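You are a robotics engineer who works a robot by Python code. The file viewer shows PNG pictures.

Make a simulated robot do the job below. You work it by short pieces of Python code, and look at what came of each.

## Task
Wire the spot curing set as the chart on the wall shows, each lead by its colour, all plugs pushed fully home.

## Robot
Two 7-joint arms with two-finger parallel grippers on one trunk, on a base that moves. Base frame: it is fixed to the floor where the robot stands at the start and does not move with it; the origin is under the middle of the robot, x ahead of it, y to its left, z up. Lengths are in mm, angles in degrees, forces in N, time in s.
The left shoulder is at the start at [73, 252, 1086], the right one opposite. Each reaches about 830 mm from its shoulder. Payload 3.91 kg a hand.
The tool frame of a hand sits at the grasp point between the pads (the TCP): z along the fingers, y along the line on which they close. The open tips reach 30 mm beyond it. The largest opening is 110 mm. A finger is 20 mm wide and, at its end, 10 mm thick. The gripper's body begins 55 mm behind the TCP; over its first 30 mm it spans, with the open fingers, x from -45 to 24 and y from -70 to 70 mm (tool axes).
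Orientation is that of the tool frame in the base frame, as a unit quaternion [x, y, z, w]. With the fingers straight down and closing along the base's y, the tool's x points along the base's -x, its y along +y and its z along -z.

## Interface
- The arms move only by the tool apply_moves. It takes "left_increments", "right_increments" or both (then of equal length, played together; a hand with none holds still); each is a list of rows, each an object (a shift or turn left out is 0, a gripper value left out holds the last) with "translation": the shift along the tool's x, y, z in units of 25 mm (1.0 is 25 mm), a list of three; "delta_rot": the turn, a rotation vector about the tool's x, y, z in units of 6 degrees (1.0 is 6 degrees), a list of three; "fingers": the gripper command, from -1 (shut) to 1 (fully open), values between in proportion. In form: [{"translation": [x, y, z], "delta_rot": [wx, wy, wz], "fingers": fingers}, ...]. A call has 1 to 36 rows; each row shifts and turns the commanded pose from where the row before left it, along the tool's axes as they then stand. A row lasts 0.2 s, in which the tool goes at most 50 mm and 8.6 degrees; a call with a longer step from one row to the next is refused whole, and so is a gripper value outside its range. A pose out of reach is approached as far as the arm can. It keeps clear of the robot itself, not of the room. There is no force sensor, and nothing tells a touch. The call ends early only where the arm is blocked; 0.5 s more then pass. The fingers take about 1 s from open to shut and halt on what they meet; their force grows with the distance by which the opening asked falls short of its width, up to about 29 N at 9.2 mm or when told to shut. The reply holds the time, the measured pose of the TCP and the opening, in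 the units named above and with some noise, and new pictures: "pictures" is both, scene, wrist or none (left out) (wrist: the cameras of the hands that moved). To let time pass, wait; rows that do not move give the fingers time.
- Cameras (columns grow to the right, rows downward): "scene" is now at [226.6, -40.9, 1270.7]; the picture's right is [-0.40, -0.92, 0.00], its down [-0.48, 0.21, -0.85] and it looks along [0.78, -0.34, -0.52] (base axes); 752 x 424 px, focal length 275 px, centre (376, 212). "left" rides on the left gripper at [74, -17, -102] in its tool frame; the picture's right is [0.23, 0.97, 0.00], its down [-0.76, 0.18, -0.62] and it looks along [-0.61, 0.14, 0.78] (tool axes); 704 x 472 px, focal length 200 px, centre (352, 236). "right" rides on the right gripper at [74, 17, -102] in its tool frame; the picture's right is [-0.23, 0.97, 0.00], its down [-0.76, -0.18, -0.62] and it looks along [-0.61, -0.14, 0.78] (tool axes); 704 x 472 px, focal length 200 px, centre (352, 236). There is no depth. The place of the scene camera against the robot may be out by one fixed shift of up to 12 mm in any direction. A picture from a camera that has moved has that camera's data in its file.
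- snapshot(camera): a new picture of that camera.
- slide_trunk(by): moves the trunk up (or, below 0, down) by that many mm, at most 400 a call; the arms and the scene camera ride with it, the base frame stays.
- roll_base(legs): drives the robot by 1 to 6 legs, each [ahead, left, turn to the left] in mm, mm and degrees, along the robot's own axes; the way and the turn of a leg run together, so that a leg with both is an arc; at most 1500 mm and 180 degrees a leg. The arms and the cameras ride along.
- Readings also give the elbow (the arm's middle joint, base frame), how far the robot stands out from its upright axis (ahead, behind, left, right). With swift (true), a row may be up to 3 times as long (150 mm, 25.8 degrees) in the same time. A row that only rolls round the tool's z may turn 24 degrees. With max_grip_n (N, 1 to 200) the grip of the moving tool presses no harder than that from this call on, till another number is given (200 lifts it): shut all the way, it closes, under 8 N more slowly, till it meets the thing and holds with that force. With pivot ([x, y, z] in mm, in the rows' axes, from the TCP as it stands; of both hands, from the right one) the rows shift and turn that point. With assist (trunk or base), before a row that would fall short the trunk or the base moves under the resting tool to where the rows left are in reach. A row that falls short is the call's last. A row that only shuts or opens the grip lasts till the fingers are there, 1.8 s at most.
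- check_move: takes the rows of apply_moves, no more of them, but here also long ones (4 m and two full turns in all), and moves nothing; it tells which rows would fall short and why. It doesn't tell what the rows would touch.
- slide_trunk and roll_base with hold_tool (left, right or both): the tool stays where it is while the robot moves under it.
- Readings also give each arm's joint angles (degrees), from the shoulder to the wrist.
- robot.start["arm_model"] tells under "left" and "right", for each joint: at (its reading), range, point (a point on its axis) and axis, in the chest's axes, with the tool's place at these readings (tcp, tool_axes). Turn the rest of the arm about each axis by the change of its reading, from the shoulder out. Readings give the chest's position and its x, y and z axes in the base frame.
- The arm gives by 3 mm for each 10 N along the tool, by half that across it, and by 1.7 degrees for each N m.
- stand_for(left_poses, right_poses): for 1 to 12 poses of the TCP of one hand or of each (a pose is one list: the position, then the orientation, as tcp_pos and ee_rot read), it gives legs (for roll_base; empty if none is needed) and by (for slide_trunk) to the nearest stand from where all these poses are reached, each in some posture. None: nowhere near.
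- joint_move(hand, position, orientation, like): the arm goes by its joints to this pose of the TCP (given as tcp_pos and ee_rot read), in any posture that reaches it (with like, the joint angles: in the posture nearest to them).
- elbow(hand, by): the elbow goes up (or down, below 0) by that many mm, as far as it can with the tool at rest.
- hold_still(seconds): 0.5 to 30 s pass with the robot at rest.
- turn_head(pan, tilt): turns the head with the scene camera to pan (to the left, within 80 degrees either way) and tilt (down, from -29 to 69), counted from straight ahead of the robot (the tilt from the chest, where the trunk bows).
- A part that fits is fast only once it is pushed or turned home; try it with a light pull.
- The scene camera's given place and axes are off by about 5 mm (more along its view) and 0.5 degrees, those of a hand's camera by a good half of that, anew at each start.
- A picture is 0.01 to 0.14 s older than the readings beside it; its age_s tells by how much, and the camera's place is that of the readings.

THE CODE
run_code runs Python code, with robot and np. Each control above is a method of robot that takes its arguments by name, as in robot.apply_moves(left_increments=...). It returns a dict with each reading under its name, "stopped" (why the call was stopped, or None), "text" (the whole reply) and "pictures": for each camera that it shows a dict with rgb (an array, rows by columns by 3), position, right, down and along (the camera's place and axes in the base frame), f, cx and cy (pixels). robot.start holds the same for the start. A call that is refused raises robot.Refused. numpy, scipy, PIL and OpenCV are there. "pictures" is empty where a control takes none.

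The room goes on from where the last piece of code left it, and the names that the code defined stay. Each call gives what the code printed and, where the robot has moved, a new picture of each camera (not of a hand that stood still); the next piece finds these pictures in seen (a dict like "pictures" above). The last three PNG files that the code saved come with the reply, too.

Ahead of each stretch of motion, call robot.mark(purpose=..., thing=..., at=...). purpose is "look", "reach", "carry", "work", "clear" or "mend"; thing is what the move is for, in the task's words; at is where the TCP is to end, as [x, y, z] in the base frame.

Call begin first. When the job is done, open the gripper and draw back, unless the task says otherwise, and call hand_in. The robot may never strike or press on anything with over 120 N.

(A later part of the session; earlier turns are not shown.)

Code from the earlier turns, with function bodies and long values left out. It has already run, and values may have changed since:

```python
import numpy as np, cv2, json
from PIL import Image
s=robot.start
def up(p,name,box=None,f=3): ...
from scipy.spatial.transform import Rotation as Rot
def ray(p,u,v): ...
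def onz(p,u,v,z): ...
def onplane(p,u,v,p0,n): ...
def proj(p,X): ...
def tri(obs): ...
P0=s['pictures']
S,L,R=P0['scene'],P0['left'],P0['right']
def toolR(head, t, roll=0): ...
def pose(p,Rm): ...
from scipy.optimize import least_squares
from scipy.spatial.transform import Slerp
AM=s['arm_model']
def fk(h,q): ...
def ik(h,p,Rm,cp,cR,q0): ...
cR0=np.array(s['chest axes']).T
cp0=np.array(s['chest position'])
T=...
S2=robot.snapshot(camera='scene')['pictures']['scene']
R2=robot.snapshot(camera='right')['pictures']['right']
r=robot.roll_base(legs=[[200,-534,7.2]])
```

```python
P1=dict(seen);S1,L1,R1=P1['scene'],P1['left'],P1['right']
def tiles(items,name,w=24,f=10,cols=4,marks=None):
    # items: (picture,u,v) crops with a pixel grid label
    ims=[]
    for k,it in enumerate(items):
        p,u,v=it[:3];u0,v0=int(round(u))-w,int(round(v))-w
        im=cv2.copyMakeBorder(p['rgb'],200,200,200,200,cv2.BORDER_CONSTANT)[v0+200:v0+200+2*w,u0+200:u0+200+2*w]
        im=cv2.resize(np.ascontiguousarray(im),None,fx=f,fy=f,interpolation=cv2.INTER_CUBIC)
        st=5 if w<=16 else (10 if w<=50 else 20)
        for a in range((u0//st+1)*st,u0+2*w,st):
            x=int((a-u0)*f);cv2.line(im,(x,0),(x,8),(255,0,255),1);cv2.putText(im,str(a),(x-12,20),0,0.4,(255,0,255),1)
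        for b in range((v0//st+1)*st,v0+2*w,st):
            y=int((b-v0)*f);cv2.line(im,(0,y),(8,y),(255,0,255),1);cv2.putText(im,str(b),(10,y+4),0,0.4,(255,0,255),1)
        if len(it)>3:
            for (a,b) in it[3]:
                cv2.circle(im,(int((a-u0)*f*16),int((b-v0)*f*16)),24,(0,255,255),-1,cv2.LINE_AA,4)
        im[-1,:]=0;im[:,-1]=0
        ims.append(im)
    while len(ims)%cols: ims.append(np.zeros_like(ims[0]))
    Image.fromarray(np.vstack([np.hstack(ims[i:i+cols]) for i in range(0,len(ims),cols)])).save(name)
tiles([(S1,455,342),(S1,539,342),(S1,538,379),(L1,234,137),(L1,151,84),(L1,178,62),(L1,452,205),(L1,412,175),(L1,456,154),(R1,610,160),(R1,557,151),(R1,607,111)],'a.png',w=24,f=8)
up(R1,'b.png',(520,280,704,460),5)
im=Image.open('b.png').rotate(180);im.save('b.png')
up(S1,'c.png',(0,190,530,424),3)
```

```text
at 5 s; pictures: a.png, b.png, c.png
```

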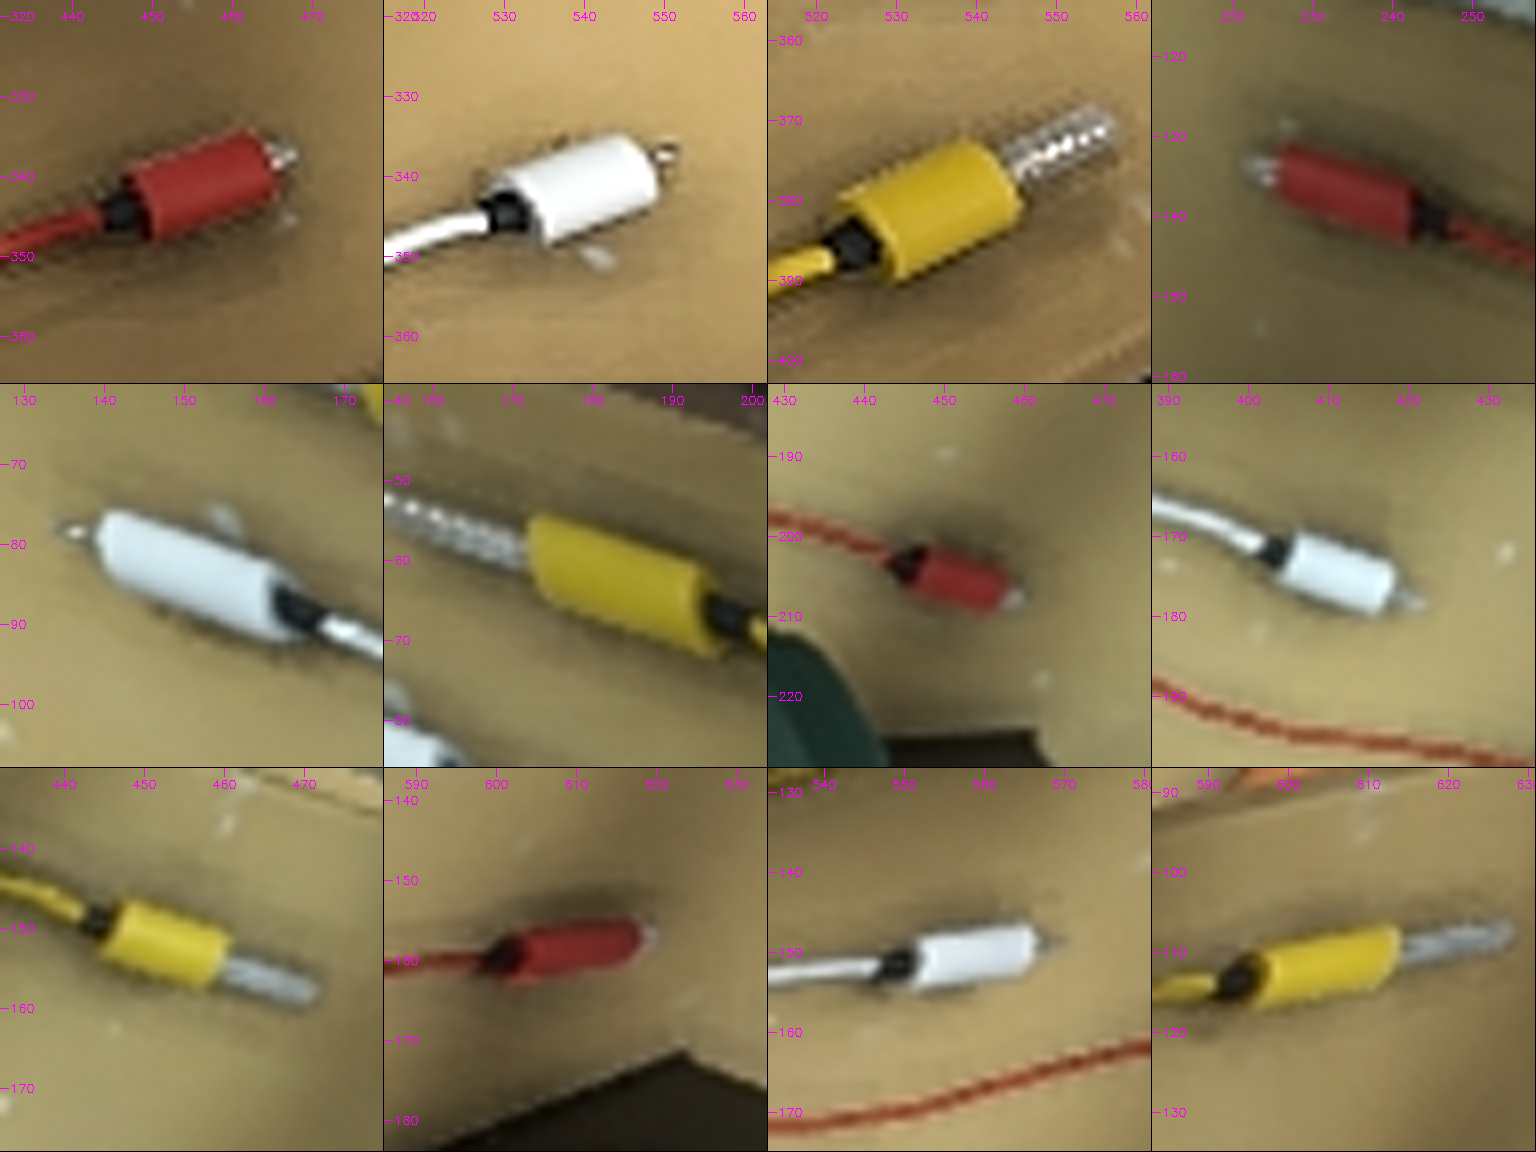

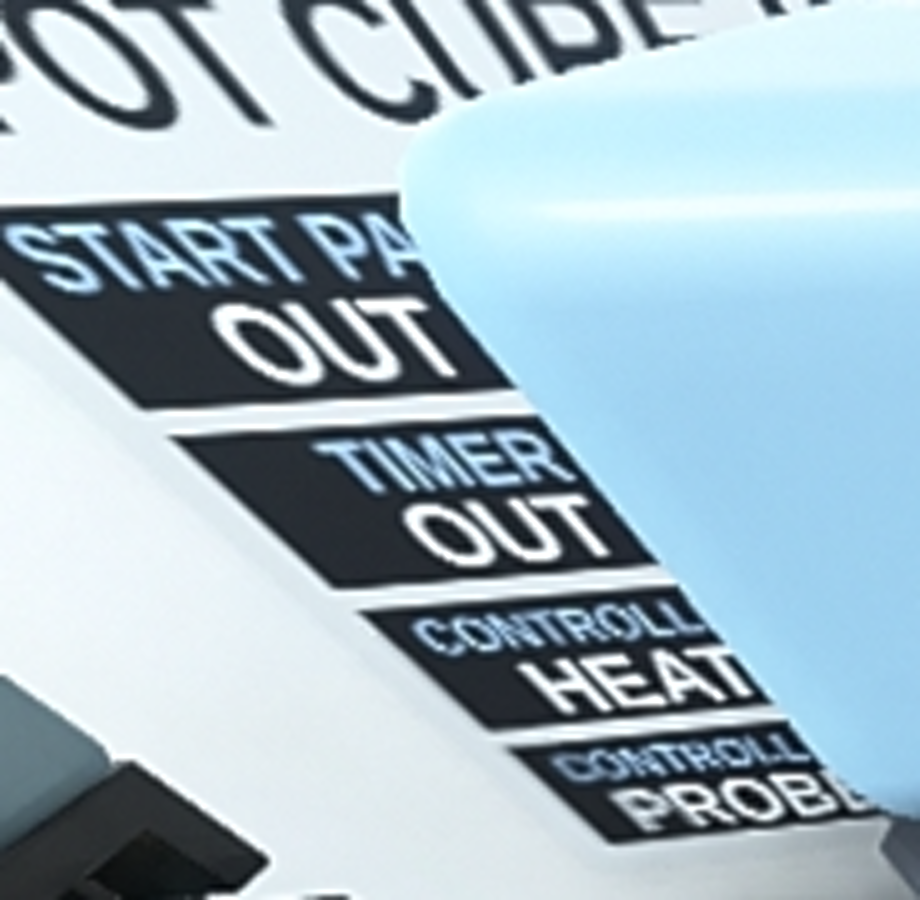

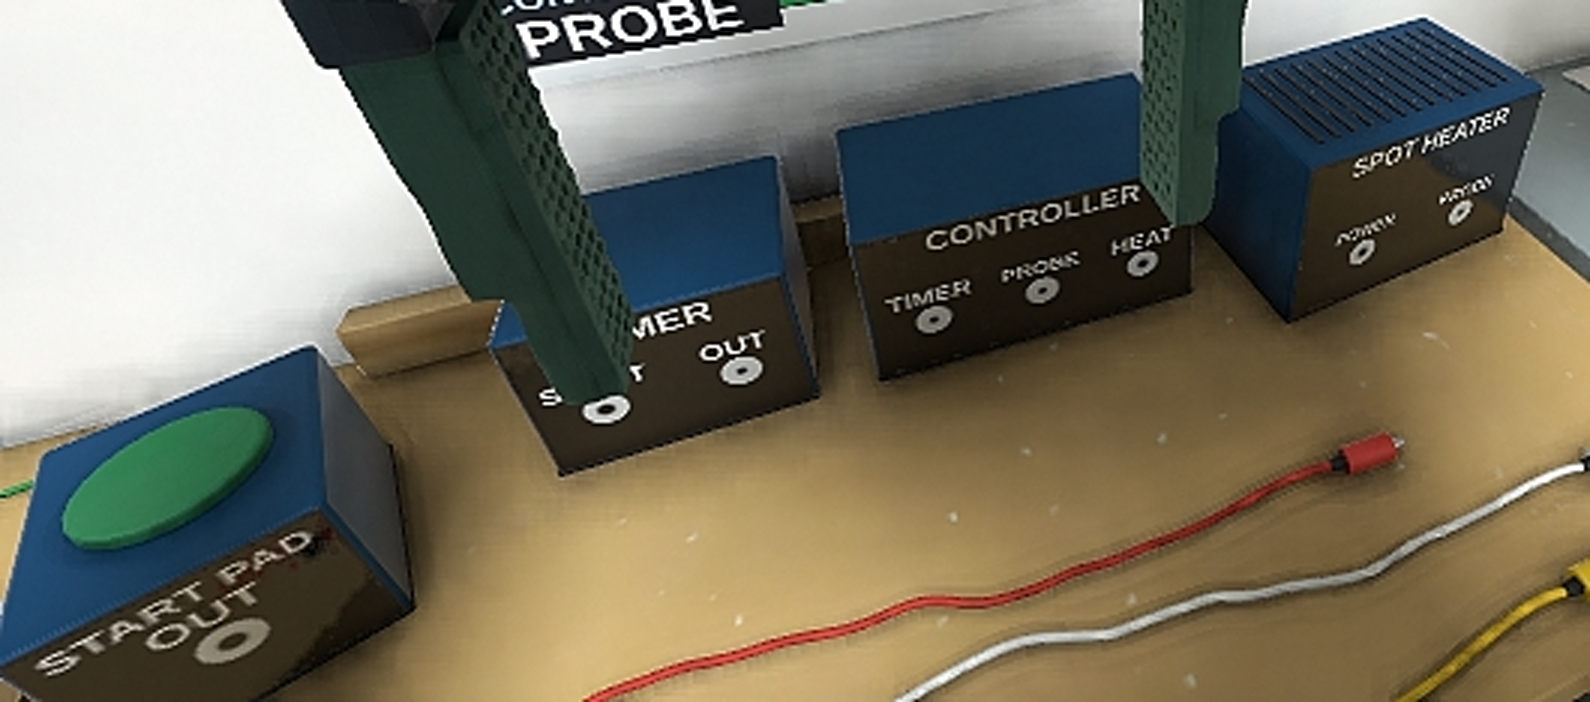

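```python
raw={'spOUT':[(S,365.5,230),(S1,77.5,403.5),(R1,613,189)],
'tSTART':[(S1,202,326.5),(L1,389,246),(R1,546,225)],
'tOUT':[(S,414.7,199.5),(S1,247,313.3),(L1,364,240),(R1,519.5,228)],
'cTIMER':[(S,442.7,192),(L,152,268),(S1,311.3,296.5),(L1,323.5,231)],
'cPROBE':[(S,459,187.5),(L,127,265.5),(S1,347.3,286.7),(L1,296.5,224)],
'cHEAT':[(S,474.3,183.5),(L,101,263.5),(S1,380.7,277.5)],
'hPOWER':[(S,513.7,179.7),(L,34.5,247.5),(S1,454,273.7),(L1,199,186),(R1,380,232)],
'hPROBE':[(S,527.7,173.5),(S1,486.7,260.7),(L1,155,174),(R1,351,238)]}
it=[(p,u,v,[(u,v)]) for k in raw for p,u,v in raw[k]]
tiles(it,'a.png',w=10,f=12,cols=6)
for k in raw: print(k,tri(raw[k]))
```

```text
spOUT (array([ 726.4, -228. ,  895.8]), [[-0.6, 0.3], [6.6, -3.2], [3.4, -1.0]])
tSTART (array([ 813.9, -338.8,  891.8]), [[0.6, -3.9], [0.2, 1.3], [-0.5, -3.3]])
tOUT (array([ 811.8, -409.6,  899.3]), [[-0.9, -0.9], [1.8, -2.5], [-0.1, 0.9], [0.1, -3.3]])
cTIMER (array([ 817.3, -509.7,  896.8]), [[-0.5, 0.1], [-0.6, 0.6], [-0.1, 0.0], [-0.1, -0.9]])
cPROBE (array([ 822. , -573. ,  896.5]), [[-0.4, 0.3], [-0.8, 0.6], [-0.6, 0.6], [-0.6, -0.4]])
cHEAT (array([ 830.4, -639.6,  894.4]), [[-0.3, 0.1], [-0.6, 0.3], [0.2, 0.3]])
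hPOWER (array([ 802.4, -774.3,  895. ]), [[-0.8, 0.1], [-1.8, 0.5], [-1.4, 0.5], [-1.6, -0.0], [-0.3, -1.0]])
hPROBE (array([ 811.9, -852.4,  898.6]), [[0.6, 0.4], [-1.0, 1.5], [-3.3, 3.4], [0.3, -1.4]])
at 5 s; pictures: a.png
```

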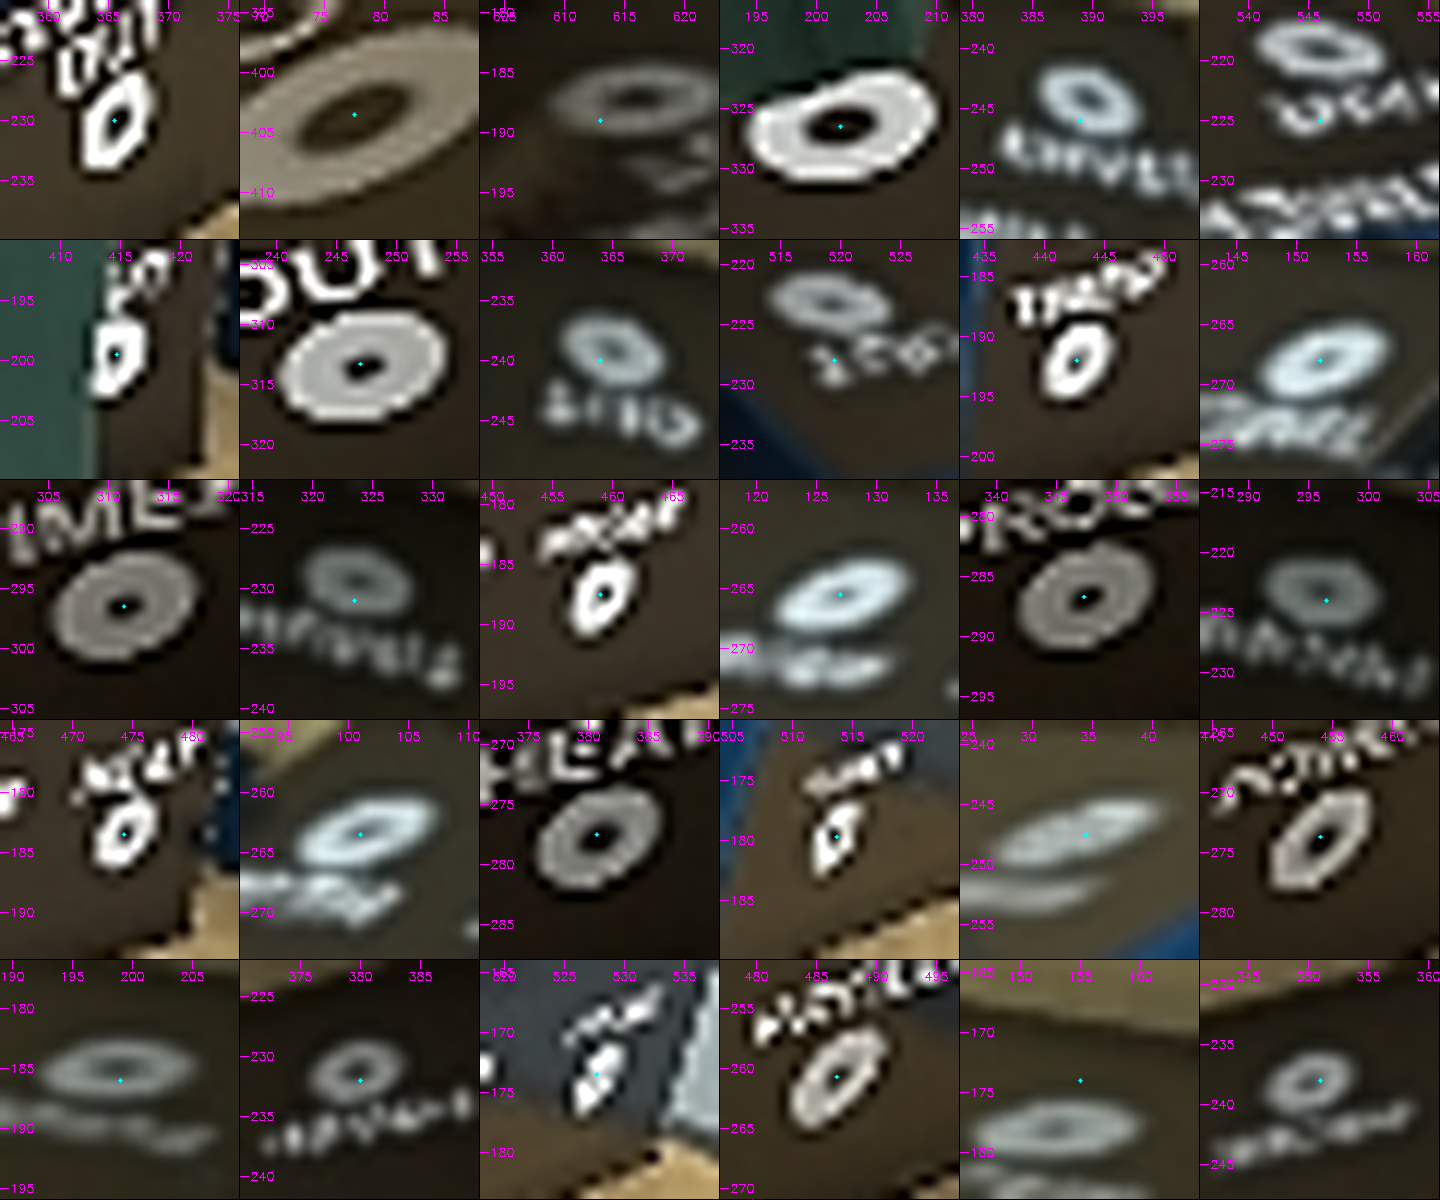

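```python
for nm,P in (('0',P0),('1',P1)):
    for c in P: P[c]['cam']=c
OBS={'spOUT':[(S,365.7,230.1),(S1,77.4,403.6),(R1,616,187.3)],
'tSTART':[(S1,202.1,326.4),(L1,389.7,244.3),(R1,546,219.1)],
'tOUT':[(S,414.7,199.6),(S1,247.2,313.5),(L1,365,239.2),(R1,519.2,223.3)],
'cTIMER':[(S,442.7,192),(L,152.4,268),(S1,311.4,296.5),(L1,323.8,229.5)],
'cPROBE':[(S,459.2,187.4),(L,127.2,265.5),(S1,347.5,286.7),(L1,296.1,223.4)],
'cHEAT':[(S,474.4,183.5),(L,101.6,263.4),(S1,380.9,277.8)],
'hPOWER':[(S,513.7,179.8),(L,34,247.4),(S1,454,273.9),(L1,198.7,185.1),(R1,379.7,231.2)],
'hPROBE':[(S,527.8,173.7),(S1,486.9,260.9),(L1,153,178.1),(R1,350,238.2)],
'redRboot':[(S1,446,344.8),(L1,245,140.5),(S,522.5,207.7),(L,51.7,209.8)],
'whiteRboot':[(S1,530,344.7),(L1,164.3,88.3),(S,564.5,205.3)],
'yelRboot':[(S1,524.5,386),(L1,196.7,67),(S,567,217.3)],
'redLboot':[(L1,445,203.7),(R1,600.5,159.7),(R,403.5,256.3)],
'whiteLboot':[(L1,403.3,172),(R1,549,151.8),(S,446,244.4),(L,186.8,216.5),(R,363,256.7)],
'yelLboot':[(L1,444.2,149),(R1,593.6,113.6),(S,445.5,268.3),(L,203.3,196.3),(R,375,237.8)],
'yelLtip':[(L1,471.7,158.5),(R1,628,107.2),(S,420.5,278.3),(L,232.5,199.5),(R,395.7,233.3)],
}
CAL={c:np.zeros(6) for c in('scene','left','right')}
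def cor(p,cal=None):
    c=(cal or CAL)[p['cam']]
    M=np.array([p['right'],p['down'],p['along']]).T
    U,_,Vt=np.linalg.svd(M);M=U@Vt
    M2=M@Rot.from_rotvec(np.radians(c[3:6])).as_matrix()
    q=dict(p);q['position']=np.array(p['position'])+M@c[:3];q['right'],q['down'],q['along']=M2.T
    return q
PT={}
def bundle(verbose=True):
    names=list(OBS);cams=list(CAL)
    x0=np.r_[np.concatenate([CAL[c] for c in cams]),np.concatenate([tri([(cor(p),u,v) for p,u,v in OBS[k]])[0] for k in names])]
    sig={'scene':np.array([8,8,8,.5,.5,.5]),'left':np.array([2.5,2.5,3,.3,.3,.3]),'right':np.array([2.5,2.5,3,.3,.3,.3])}
    def f(x,split=False):
        cal={c:x[6*i:6*i+6] for i,c in enumerate(cams)};cache={};res=[];out={}
        for j,k in enumerate(names):
            X=x[18+3*j:21+3*j];out[k]=[]
            for p,u,v in OBS[k]:
                if id(p) not in cache: cache[id(p)]=cor(p,cal)
                q=cache[id(p)];e=proj(q,X)-[u,v];d=np.linalg.norm(X-q['position'])
                res.append(e/np.hypot(0.35,0.4*p['f']/d));out[k].append(e.round(1).tolist())
        if split: return out
        return np.r_[np.concatenate(res),np.concatenate([cal[c]/sig[c] for c in cams])]
    r=least_squares(f,x0,loss='soft_l1',f_scale=1.5)
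    for i,c in enumerate(cams): CAL[c]=r.x[6*i:6*i+6]
    out=f(r.x,True)
    for j,k in enumerate(names):
        PT[k]=r.x[18+3*j:21+3*j]
        if verbose is True or (verbose and k in verbose): print(k,PT[k],out[k])
    for c in cams: print(c,np.round(CAL[c],2).tolist())
bundle()
```

```text
spOUT [ 724.1 -227.7  895.9] [[-0.0, -0.0], [0.0, -0.0], [0.0, -0.1]]
tSTART [ 801.5 -344.8  896.1] [[0.1, -0.0], [0.2, 0.1], [-0.0, -0.1]]
tOUT [ 808.4 -408.4  896.3] [[-0.1, -0.0], [0.2, -0.0], [0.2, 0.1], [0.0, -0.1]]
cTIMER [ 817.7 -509.6  895.1] [[0.1, 0.1], [-0.0, -0.2], [-0.0, -0.0], [0.0, 0.3]]
cPROBE [ 823.4 -573.5  895.1] [[-0.0, 0.2], [-0.1, -0.0], [0.0, -0.0], [0.0, 0.1]]
cHEAT [ 829.6 -637.3  894.6] [[-0.0, -0.1], [-0.0, -0.3], [-0.1, -0.2]]
hPOWER [ 802.  -773.5  894.5] [[-0.1, -0.1], [-0.1, -0.4], [0.0, 0.1], [0.1, 0.4], [-0.1, 0.1]]
hPROBE [ 818.  -855.8  894.5] [[0.2, 0.2], [-0.0, -0.0], [-0.1, 0.3], [0.0, -0.2]]
redRboot [ 693.  -703.4  863.7] [[-0.1, -0.0], [-0.1, -0.1], [0.1, 0.1], [0.0, 0.1]]
whiteRboot [ 658.  -831.4  862.7] [[0.3, 0.3], [-0.0, 0.1], [-0.6, -0.3]]
yelRboot [ 610.  -780.9  860. ] [[0.1, 0.2], [0.0, 0.4], [0.3, -0.0]]
redLboot [ 668.4 -267.   863.2] [[0.0, -0.2], [-0.0, 0.1], [0.1, 0.1]]
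whiteLboot [ 637.7 -395.3  865.3] [[-0.1, -0.2], [-0.0, -0.2], [-0.3, -0.4], [0.1, -0.1], [-0.1, 0.1]]
yelLboot [ 569.7 -344.7  865.5] [[0.1, -0.2], [-0.1, -0.0], [-0.5, -0.2], [-0.1, -0.3], [0.0, 0.3]]
yelLtip [ 565.3 -282.7  864.5] [[-0.2, -0.2], [0.2, 0.2], [0.0, 0.1], [-0.0, 0.2], [-0.0, -0.4]]
scene [-3.44, 5.04, 5.84, 0.26, 0.18, -0.06]
left [-0.73, 0.57, -0.53, 0.08, -0.01, -0.15]
right [0.23, -0.57, -0.74, 0.09, 0.05, 0.12]
at 5 s; pictures: none, as the robot has not moved
```

```python
def tcp(r,h): return np.array(r[h+'_tcp_pos'],float),Rot.from_quat(r[h+'_ee_rot']).as_matrix()
pl,Rl=tcp(r,'left');pr,Rr=tcp(r,'right')
def fpts(p,Rm,w,sg): return [p+Rm@np.array([x,sg*(w/2+y),z]) for x in(-10,10) for y in (0,10) for z in (30,0)]
it=[]
for P,p_,R_ in((S1,pl,Rl),(L1,pl,Rl),(R1,pr,Rr)):
    for sg in(-1,1):
        uv=proj(cor(P),np.array(fpts(p_,R_,110,sg)));c=uv.mean(0);it.append((P,c[0],c[1],uv))
tiles(it,'a.png',w=50,f=5,cols=3)
cs={'sp_fr':(138,202.7+0),'t_fl':(186.7,348.3),'t_fr':(273,322),'c_fl':(293.5,316.7),'c_fr':(397,287),'h_fl':(429.5,297.3),'h_fr':(501,267),'sp_fr':(138,392.5),
'sp_tfr':(107,359.5),'t_tfl':(163.3,305.3),'t_tfr':(259.7,280.5),'c_tfl':(284,271.5),'h_tfl':(436,246.5),'h_tfr':(514,220.5),'sp_tfl':(0,412),'sp_tbr':(104.5,305.5)}
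tiles([(S1,u,v,[(u,v)]) for u,v in cs.values()],'b.png',w=12,f=12,cols=5)
for k,(u,v) in cs.items():
    if '_t' not in k: print(k,onz(cor(S1),u,v,855.5))
```

```text
sp_fr [ 746.4 -266.1  855.5]
t_fl [ 800.8 -311.1  855.5]
t_fr [ 815.2 -439.8  855.5]
c_fl [ 817.  -474.1  855.5]
c_fr [ 834.6 -672.6  855.5]
h_fl [ 793.5 -723.4  855.5]
h_fr [ 829.4 -908.2  855.5]
at 5 s; pictures: a.png, b.png
```

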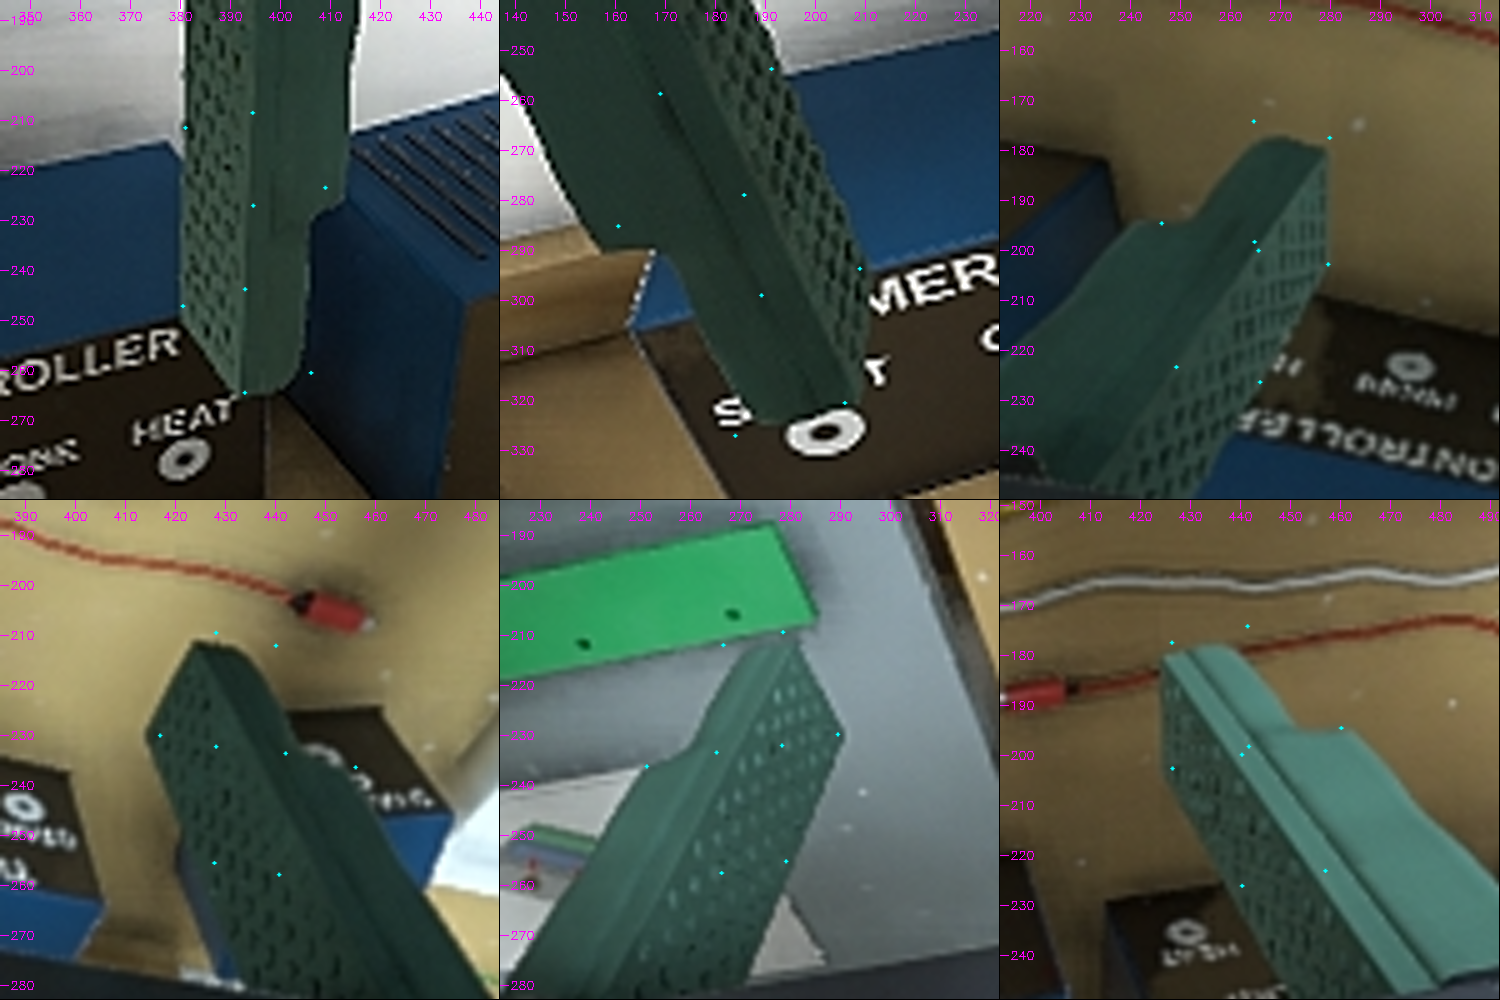

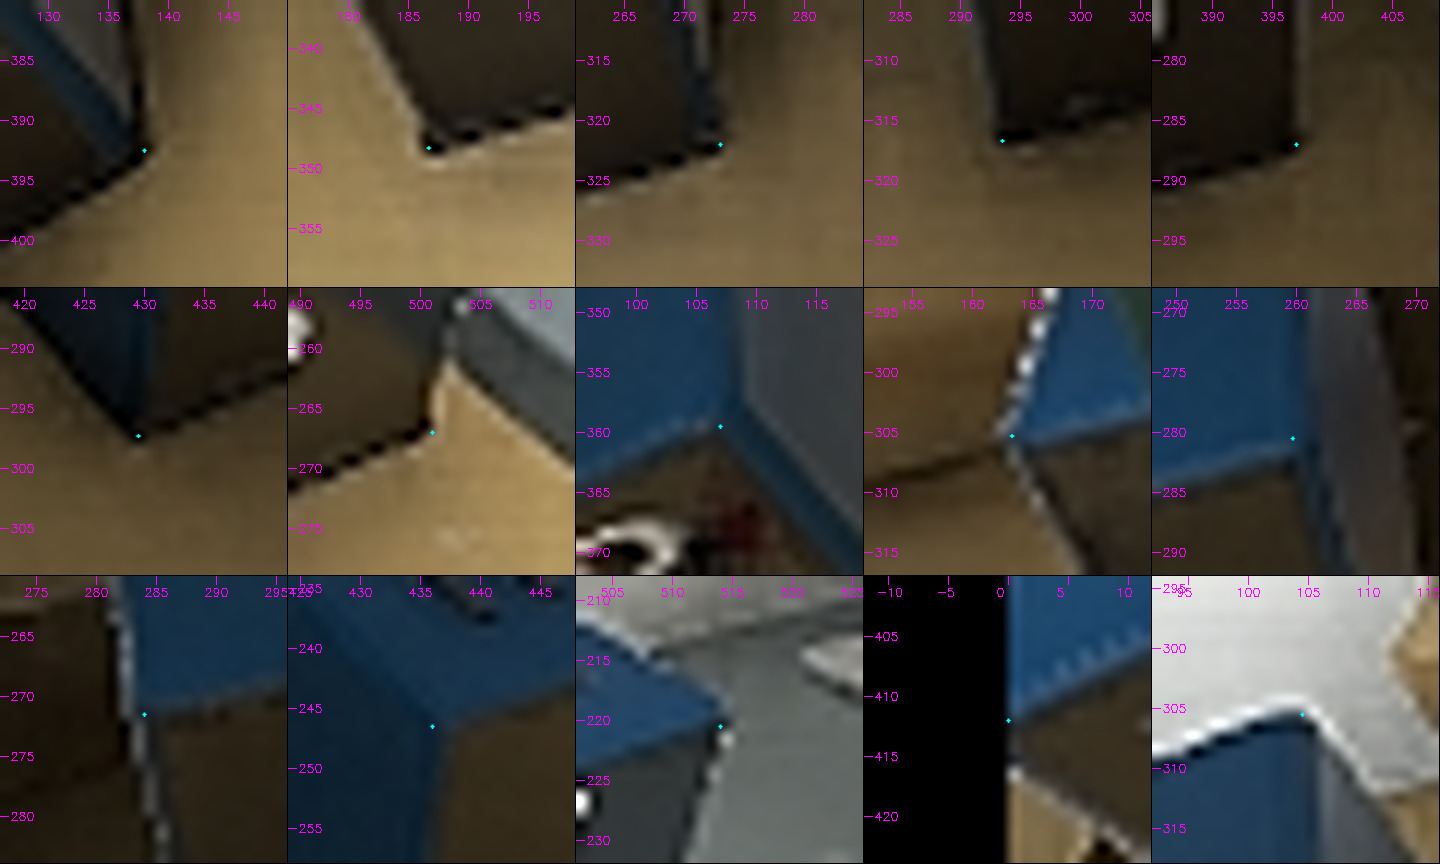

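```python
from scipy.interpolate import CubicSpline, PchipInterpolator
sn=[robot.snapshot(camera='right') for _ in range(4)]
print(sn[0].keys())
for a in sn: print(a.get('right_tcp_pos'),a.get('right_ee_rot'),a['pictures']['right']['position'],a['pictures']['right']['along'].tolist())
ST={'r':r}
def cur(h): return tcp(ST['r'],h)
def fcmd(w): return float(np.clip(2*w/110-1,-1,1))
def dense(p0,R0,wps,blend=25):
    # wps: list of (position, rotation); straight pieces with rounded corners
    ps=[np.array(p0,float)]+[np.array(w[0],float) for w in wps];Rs=Rot.from_matrix([R0]+[w[1] for w in wps])
    seg=[max(np.linalg.norm(ps[i+1]-ps[i]),(Rs[i].inv()*Rs[i+1]).magnitude()*180/np.pi*5.2,1e-3) for i in range(len(wps))]
    sk=np.r_[0,np.cumsum(seg)];N=max(int(sk[-1]),40)+1;ss=np.linspace(0,sk[-1],N)
    Pp=np.stack([np.interp(ss,sk,[p[i] for p in ps]) for i in range(3)],1)
    Q=Slerp(sk,Rs)(ss).as_quat()
    for i in range(1,N):
        if Q[i]@Q[i-1]<0: Q[i]*=-1
    if len(wps)>1 and blend>0:
        k=int(blend/(ss[1]-ss[0]));P2=Pp.copy();Q2=Q.copy()
        for i in range(N):
            m=min(k,i,N-1-i);P2[i]=Pp[i-m:i+m+1].mean(0);Q2[i]=Q[i-m:i+m+1].mean(0)
        Pp,Q=P2,Q2
    return ss,Pp,Rot.from_quat(Q)
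def prof(n):
    t=(np.arange(n)+.5)/n;v=np.minimum(1,np.minimum(t*n/2.0+.15,(1-t)*n/3.0+.08));return np.r_[0,np.cumsum(v)]/v.sum()
def nrows(D,v): 
    n=1
    while np.diff(prof(n)).max()*D[0][-1]>v: n+=1
    return n
def rows(D,n,w=None,w0=None):
    ss,Pp,Rr_=D;u=prof(n)*ss[-1]
    P=np.stack([np.interp(u,ss,Pp[:,i]) for i in range(3)],1);Rm=Slerp(ss,Rr_)(np.clip(u,0,ss[-1]))
    out=[]
    for i in range(n):
        d={'translation':(Rm[i].inv().apply(P[i+1]-P[i])/25).tolist(),'delta_rot':((Rm[i].inv()*Rm[i+1]).as_rotvec(degrees=True)/6).tolist()}
        if w is not None: d['fingers']=fcmd(w)
        out.append(d)
    return out
CMD={h:cur(h) for h in('left','right')}
def build(v=38,blend=25,frm=None,**hs):
    Ds={h:dense(*((frm or CMD)[h]),hs[h]['wp'],blend) for h in hs}
    n=max(nrows(Ds[h],v) for h in hs)
    return {h+'_increments':rows(Ds[h],n,hs[h].get('w')) for h in hs}
def check(**kw):
    b=build(**kw);print('rows',len(next(iter(b.values()))));print(robot.check_move(**b)['text'])
def tag(P):
    for c in P: P[c]['cam']=c
    return P
def after(r):
    ST['r']=r;tag(r['pictures'])
    if r['stopped']: print('STOPPED',r['stopped'])
def show(r,hs):
    for h in hs:
        p,Rm=tcp(r,h)
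        print(h,p,'err',p-CMD[h][0],'rot err',Rot.from_matrix(Rm@CMD[h][1].T).as_rotvec(degrees=True),'w',r[h+'_width'],'q',r[h+'_joint angles'])
    print('chest',r['chest position'],'t',r['clock'])
def go(v=38,blend=25,pictures='both',extra={},**hs):
    b=build(v=v,blend=blend,**hs)
    r=robot.apply_moves(pictures=pictures,**b,**extra);after(r)
    for h in hs: CMD[h]=(np.array(hs[h]['wp'][-1][0],float),hs[h]['wp'][-1][1])
    show(r,hs)
    if r['stopped']: print(r['text'])
    return r
def hv(a): return np.array([np.cos(np.radians(a)),np.sin(np.radians(a)),0.])
Z=np.array([0,0,1.])
ZT=856.5
for nm,P,a,b in [('redR S1',S1,(446,344.8),(467.5,337)),('redR L1',L1,(245,140.5),(221.8,133.8)),('redL',L1,(445,203.7),(460,208)),('redL R1',R1,(600.5,159.7),(620,156.5))]:
    A,B=onz(cor(P),*a,863.5),onz(cor(P),*b,863.5);d=B-A;print(nm,A,B,np.linalg.norm(d),np.degrees(np.arctan2(d[1],d[0])))
TL=25
check(right=dict(wp=[([690,-690,1010],toolR(-87,TL)),([692,-690,945],toolR(-87,TL))],w=36),left=dict(wp=[([640,-290,1060],toolR(80,TL))],w=36))
```

```text
dict_keys(['stopped', 'text', 'taken', 'pictures'])
None None [ 468.8 -818.2 1327.9] [0.621, -0.0585, -0.7816]
None None [ 468.8 -818.2 1327.9] [0.621, -0.0585, -0.7816]
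None None [ 468.8 -818.2 1327.9] [0.621, -0.0585, -0.7816]
None None [ 468.8 -818.2 1327.9] [0.621, -0.0585, -0.7816]
redR S1 [ 693.  -703.7  863.5] [ 696.  -743.5  863.5] 39.86245480056144 -85.68894512449631
redR L1 [ 693.2 -703.3  863.5] [ 696.6 -743.9  863.5] 40.73809925072022 -85.20396937378109
redL [ 668.9 -266.9  863.5] [ 665.6 -227.1  863.5] 40.00037139442887 94.63209329014363
redL R1 [ 667.9 -267.5  863.5] [ 664.5 -228.5  863.5] 39.21240960698114 95.03347010455069
rows 17
every row is in reach
at 5 s; pictures: scene
```

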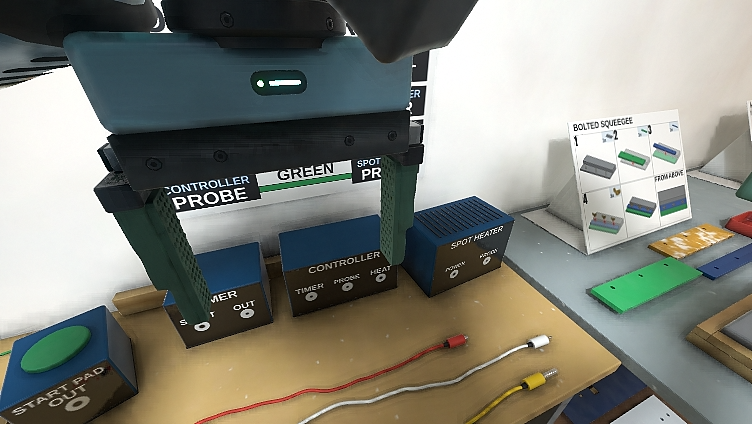

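```python
hd=-85.5;Rg=toolR(hd,TL);G=np.array([693,-703.5,0])+hv(hd)*5.5+Z*(ZT+32.5);pre=G-Rg[:,2]*50
robot.mark(purpose='reach',thing='red lead',at=G.round().tolist())
r=go(right=dict(wp=[(G-Rg[:,2]*50+Z*70,Rg),(pre,Rg)],w=36),left=dict(wp=[([640,-280,1060],toolR(80,TL))],w=36))
P2=r['pictures']
r2=robot.turn_head(pan=-5,tilt=47);after(r2);S2=r2['pictures']['scene']
up(P2['right'],'a.png',(232,100,472,300),5)
```

```text
right [ 690.8 -686.7  933.9] err [-1.   1.2 -0.4] rot err [-0.2  0.1 -0.1] w 35.7 q [-30.7, 145.2, 60.4, 119.6, -79.3, 93.4, -10.0]
left [ 639.4 -279.8 1059.4] err [-0.6  0.2 -0.6] rot err [ 0.2 -0.  -0.1] w 36.2 q [151.2, 32.5, -97.7, 115.6, -75.0, 109.7, -29.1]
chest [293.2, -513.8, 1094.3] t 9.0
at 10 s; pictures: scene, right, left, a.png
```

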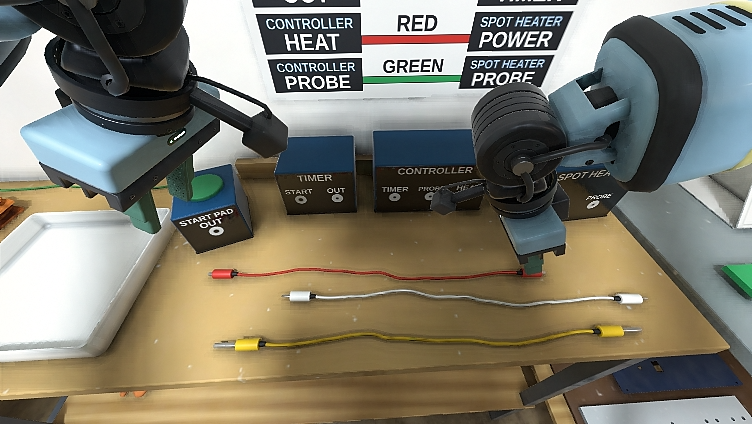

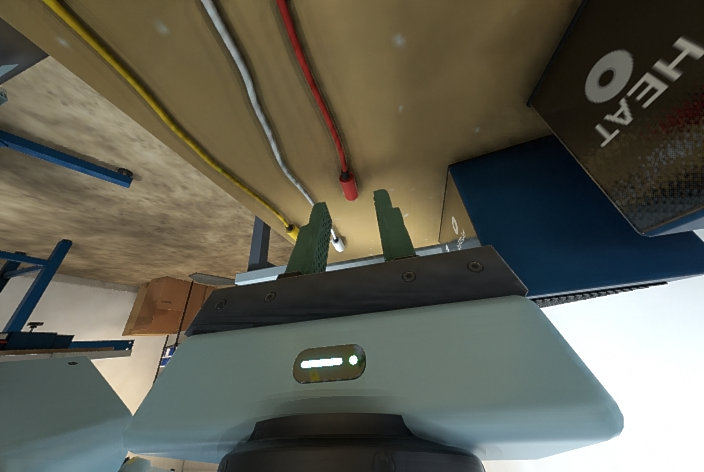

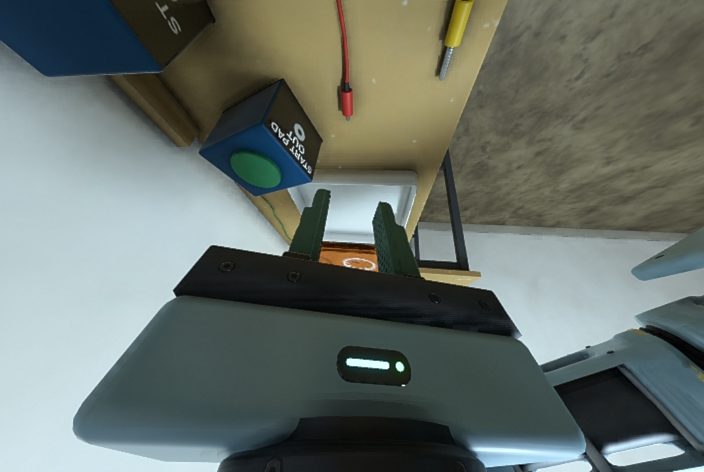

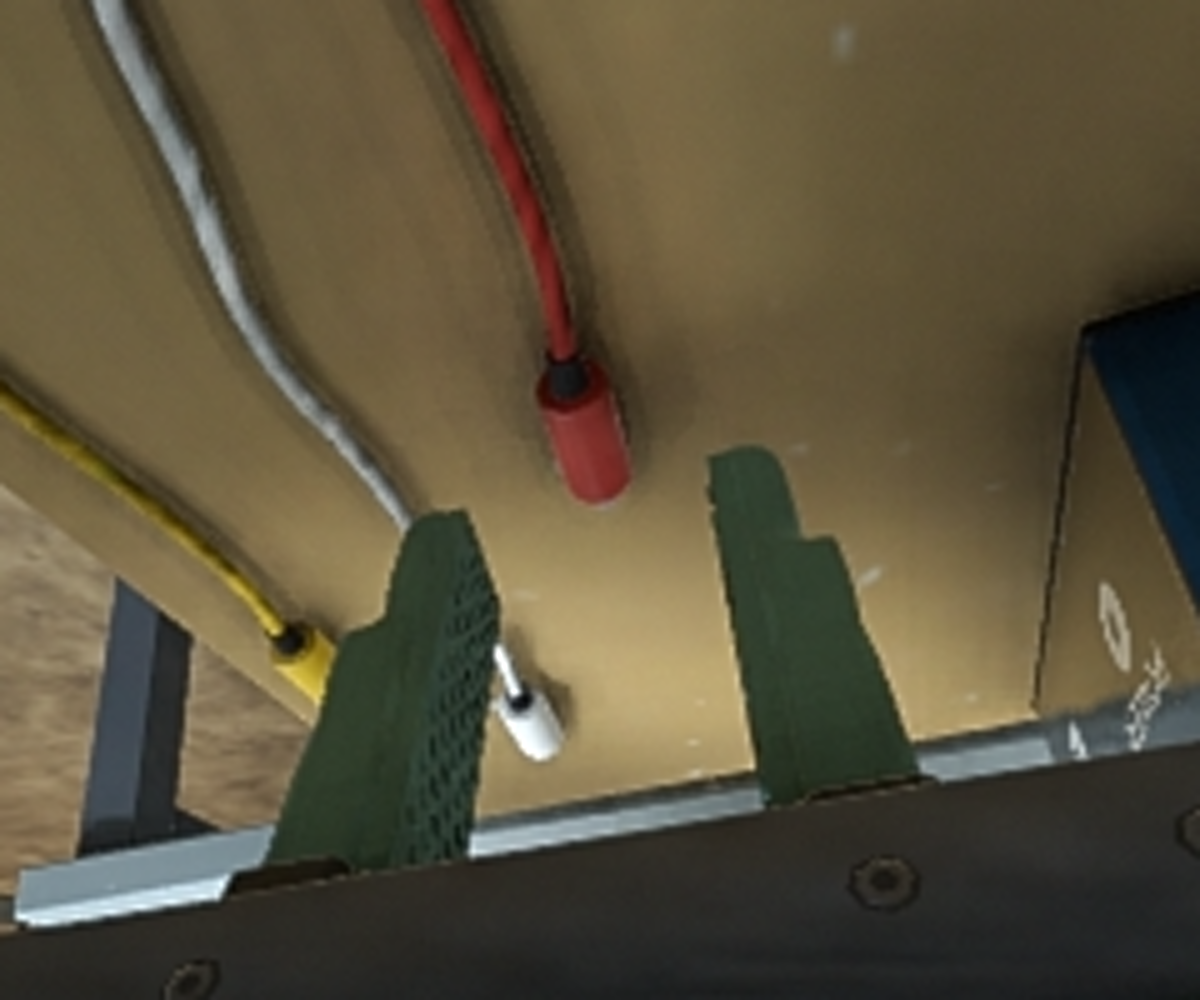

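```python
R2,L2,S2a=P2['right'],P2['left'],P2['scene']
def blob(p,u,v,w=4):
    g=p['rgb'].astype(float)[:,:,2]
    for _ in range(3):
        u0,v0=int(round(u))-w,int(round(v))-w
        a=g[v0:v0+2*w,u0:u0+2*w];a=a-np.median(a);a=np.clip(a-0.4*a.max(),0,None)
        yy,xx=np.mgrid[v0:v0+2*w,u0:u0+2*w]+.5
        u,v=(a*xx).sum()/a.sum(),(a*yy).sum()/a.sum()
    return u,v
def ring(p,X,head,rad=12,dbg=False):
    # centre of a socket's ring, found in the picture unwarped onto the box's face
    q=cor(p);e1=hv(head+90);X=np.array(X,float);st=.25;g=np.arange(-20,20.01,st)
    A,B=np.meshgrid(g,g);W=X+A[...,None]*(-e1)+B[...,None]*(-Z)
    uv=(proj(q,W)-.5).astype(np.float32)
    im=cv2.remap(p['rgb'],uv[...,0],uv[...,1],cv2.INTER_CUBIC)
    gr=im.astype(np.float32).min(2)
    gx=cv2.Sobel(cv2.GaussianBlur(gr,(0,0),2),cv2.CV_32F,1,0);gy=cv2.Sobel(cv2.GaussianBlur(gr,(0,0),2),cv2.CV_32F,0,1)
    th=np.linspace(0,2*np.pi,72,endpoint=False)
    from scipy.ndimage import map_coordinates as mc
    def sc(c):
        x=(c[0]+c[2]*np.cos(th)+20)/st;y=(c[1]+c[2]*np.sin(th)+20)/st
        d=-(mc(gx,[y,x],order=1)*np.cos(th)+mc(gy,[y,x],order=1)*np.sin(th))
        return -np.mean(np.sign(d)*np.sqrt(np.abs(d)+1))
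    best=min(([a,b,rad] for a in np.arange(-5,5.1,1) for b in np.arange(-5,5.1,1)),key=sc)
    from scipy.optimize import minimize
    c=minimize(sc,best,method='Nelder-Mead',options=dict(initial_simplex=np.array(best)+np.vstack([np.zeros(3),np.eye(3)*.5]),xatol=.01)).x
    out=proj(q,X-c[0]*e1-c[1]*Z)
    if dbg:
        im=cv2.resize(im,None,fx=2,fy=2);cv2.circle(im,(int(((c[0]+20)/st*2+.5)*16),int(((c[1]+20)/st*2+.5)*16)),int(c[2]/st*2*16),(255,0,255),1,cv2.LINE_AA,4)
        return out,c,im
    return out,c
HD={'spOUT':26,'tSTART':6.3,'tOUT':6.3,'cTIMER':5.2,'cPROBE':5.2,'cHEAT':5.2,'hPOWER':11,'hPROBE':11}
def addrings(lst,name='r.png',add=True):
    ims=[]
    for k,p in lst:
        uv,c,im=ring(p,PT[k],HD[k],dbg=True);ims.append(im);print(k,p['cam'],uv,np.round(c,2).tolist())
        if add: OBS[k].append((p,*uv))
    while len(ims)%4: ims.append(ims[0]*0)
    Image.fromarray(np.vstack([np.hstack(ims[i:i+4]) for i in range(0,len(ims),4)])).save(name)
addrings([('cHEAT',R2),('hPOWER',R2),('spOUT',L2),('spOUT',S2),('tSTART',S2),('tOUT',S2),('cTIMER',S2),('hPROBE',S2)])
# paint specks on the bench
it=[]
for nm,(p,u,v) in dict(k1=(R2,398.7,40),k2=(R2,400.7,108.5),k3=(R2,163,28),k4=(R2,477,131),k5=(L2,374,86),k6=(L2,342,141),k7=(R2,406,215)).items():
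    u,v=blob(p,u,v);X=onz(cor(p),u,v,ZT);print(nm,X)
    for q in (S1,L1,R1,S2):
        a=proj(cor(q),X);it.append((q,*a,[a]))
tiles(it,'a.png',w=10,f=9,cols=8)
```

```text
cHEAT right [606.9  77.9] [8.23, 2.7, 10.59]
hPOWER right [461.7 222.6] [-1.3, -3.54, 11.94]
spOUT left [300.1 132.3] [-7.14, 0.32, 10.28]
spOUT scene [216.5 231.1] [-1.57, 2.5, 10.04]
tSTART scene [299.3 199.6] [-3.61, 2.16, 12.26]
tOUT scene [338.3 197.2] [1.64, -0.01, 11.95]
cTIMER scene [394.7 197.2] [0.74, 2.31, 10.1]
hPROBE scene [593.1 204.6] [4.08, 2.58, 10.02]
k1 [ 732.5 -627.5  856.5]
k2 [ 736.4 -663.7  856.5]
k3 [ 619.5 -604.5  856.5]
k4 [ 800.5 -693.6  856.5]
k5 [ 633.9 -267.6  856.5]
k6 [ 662.6 -198.2  856.5]
k7 [ 756.1 -810.9  856.5]
at 10 s; pictures: r.png, a.png
```

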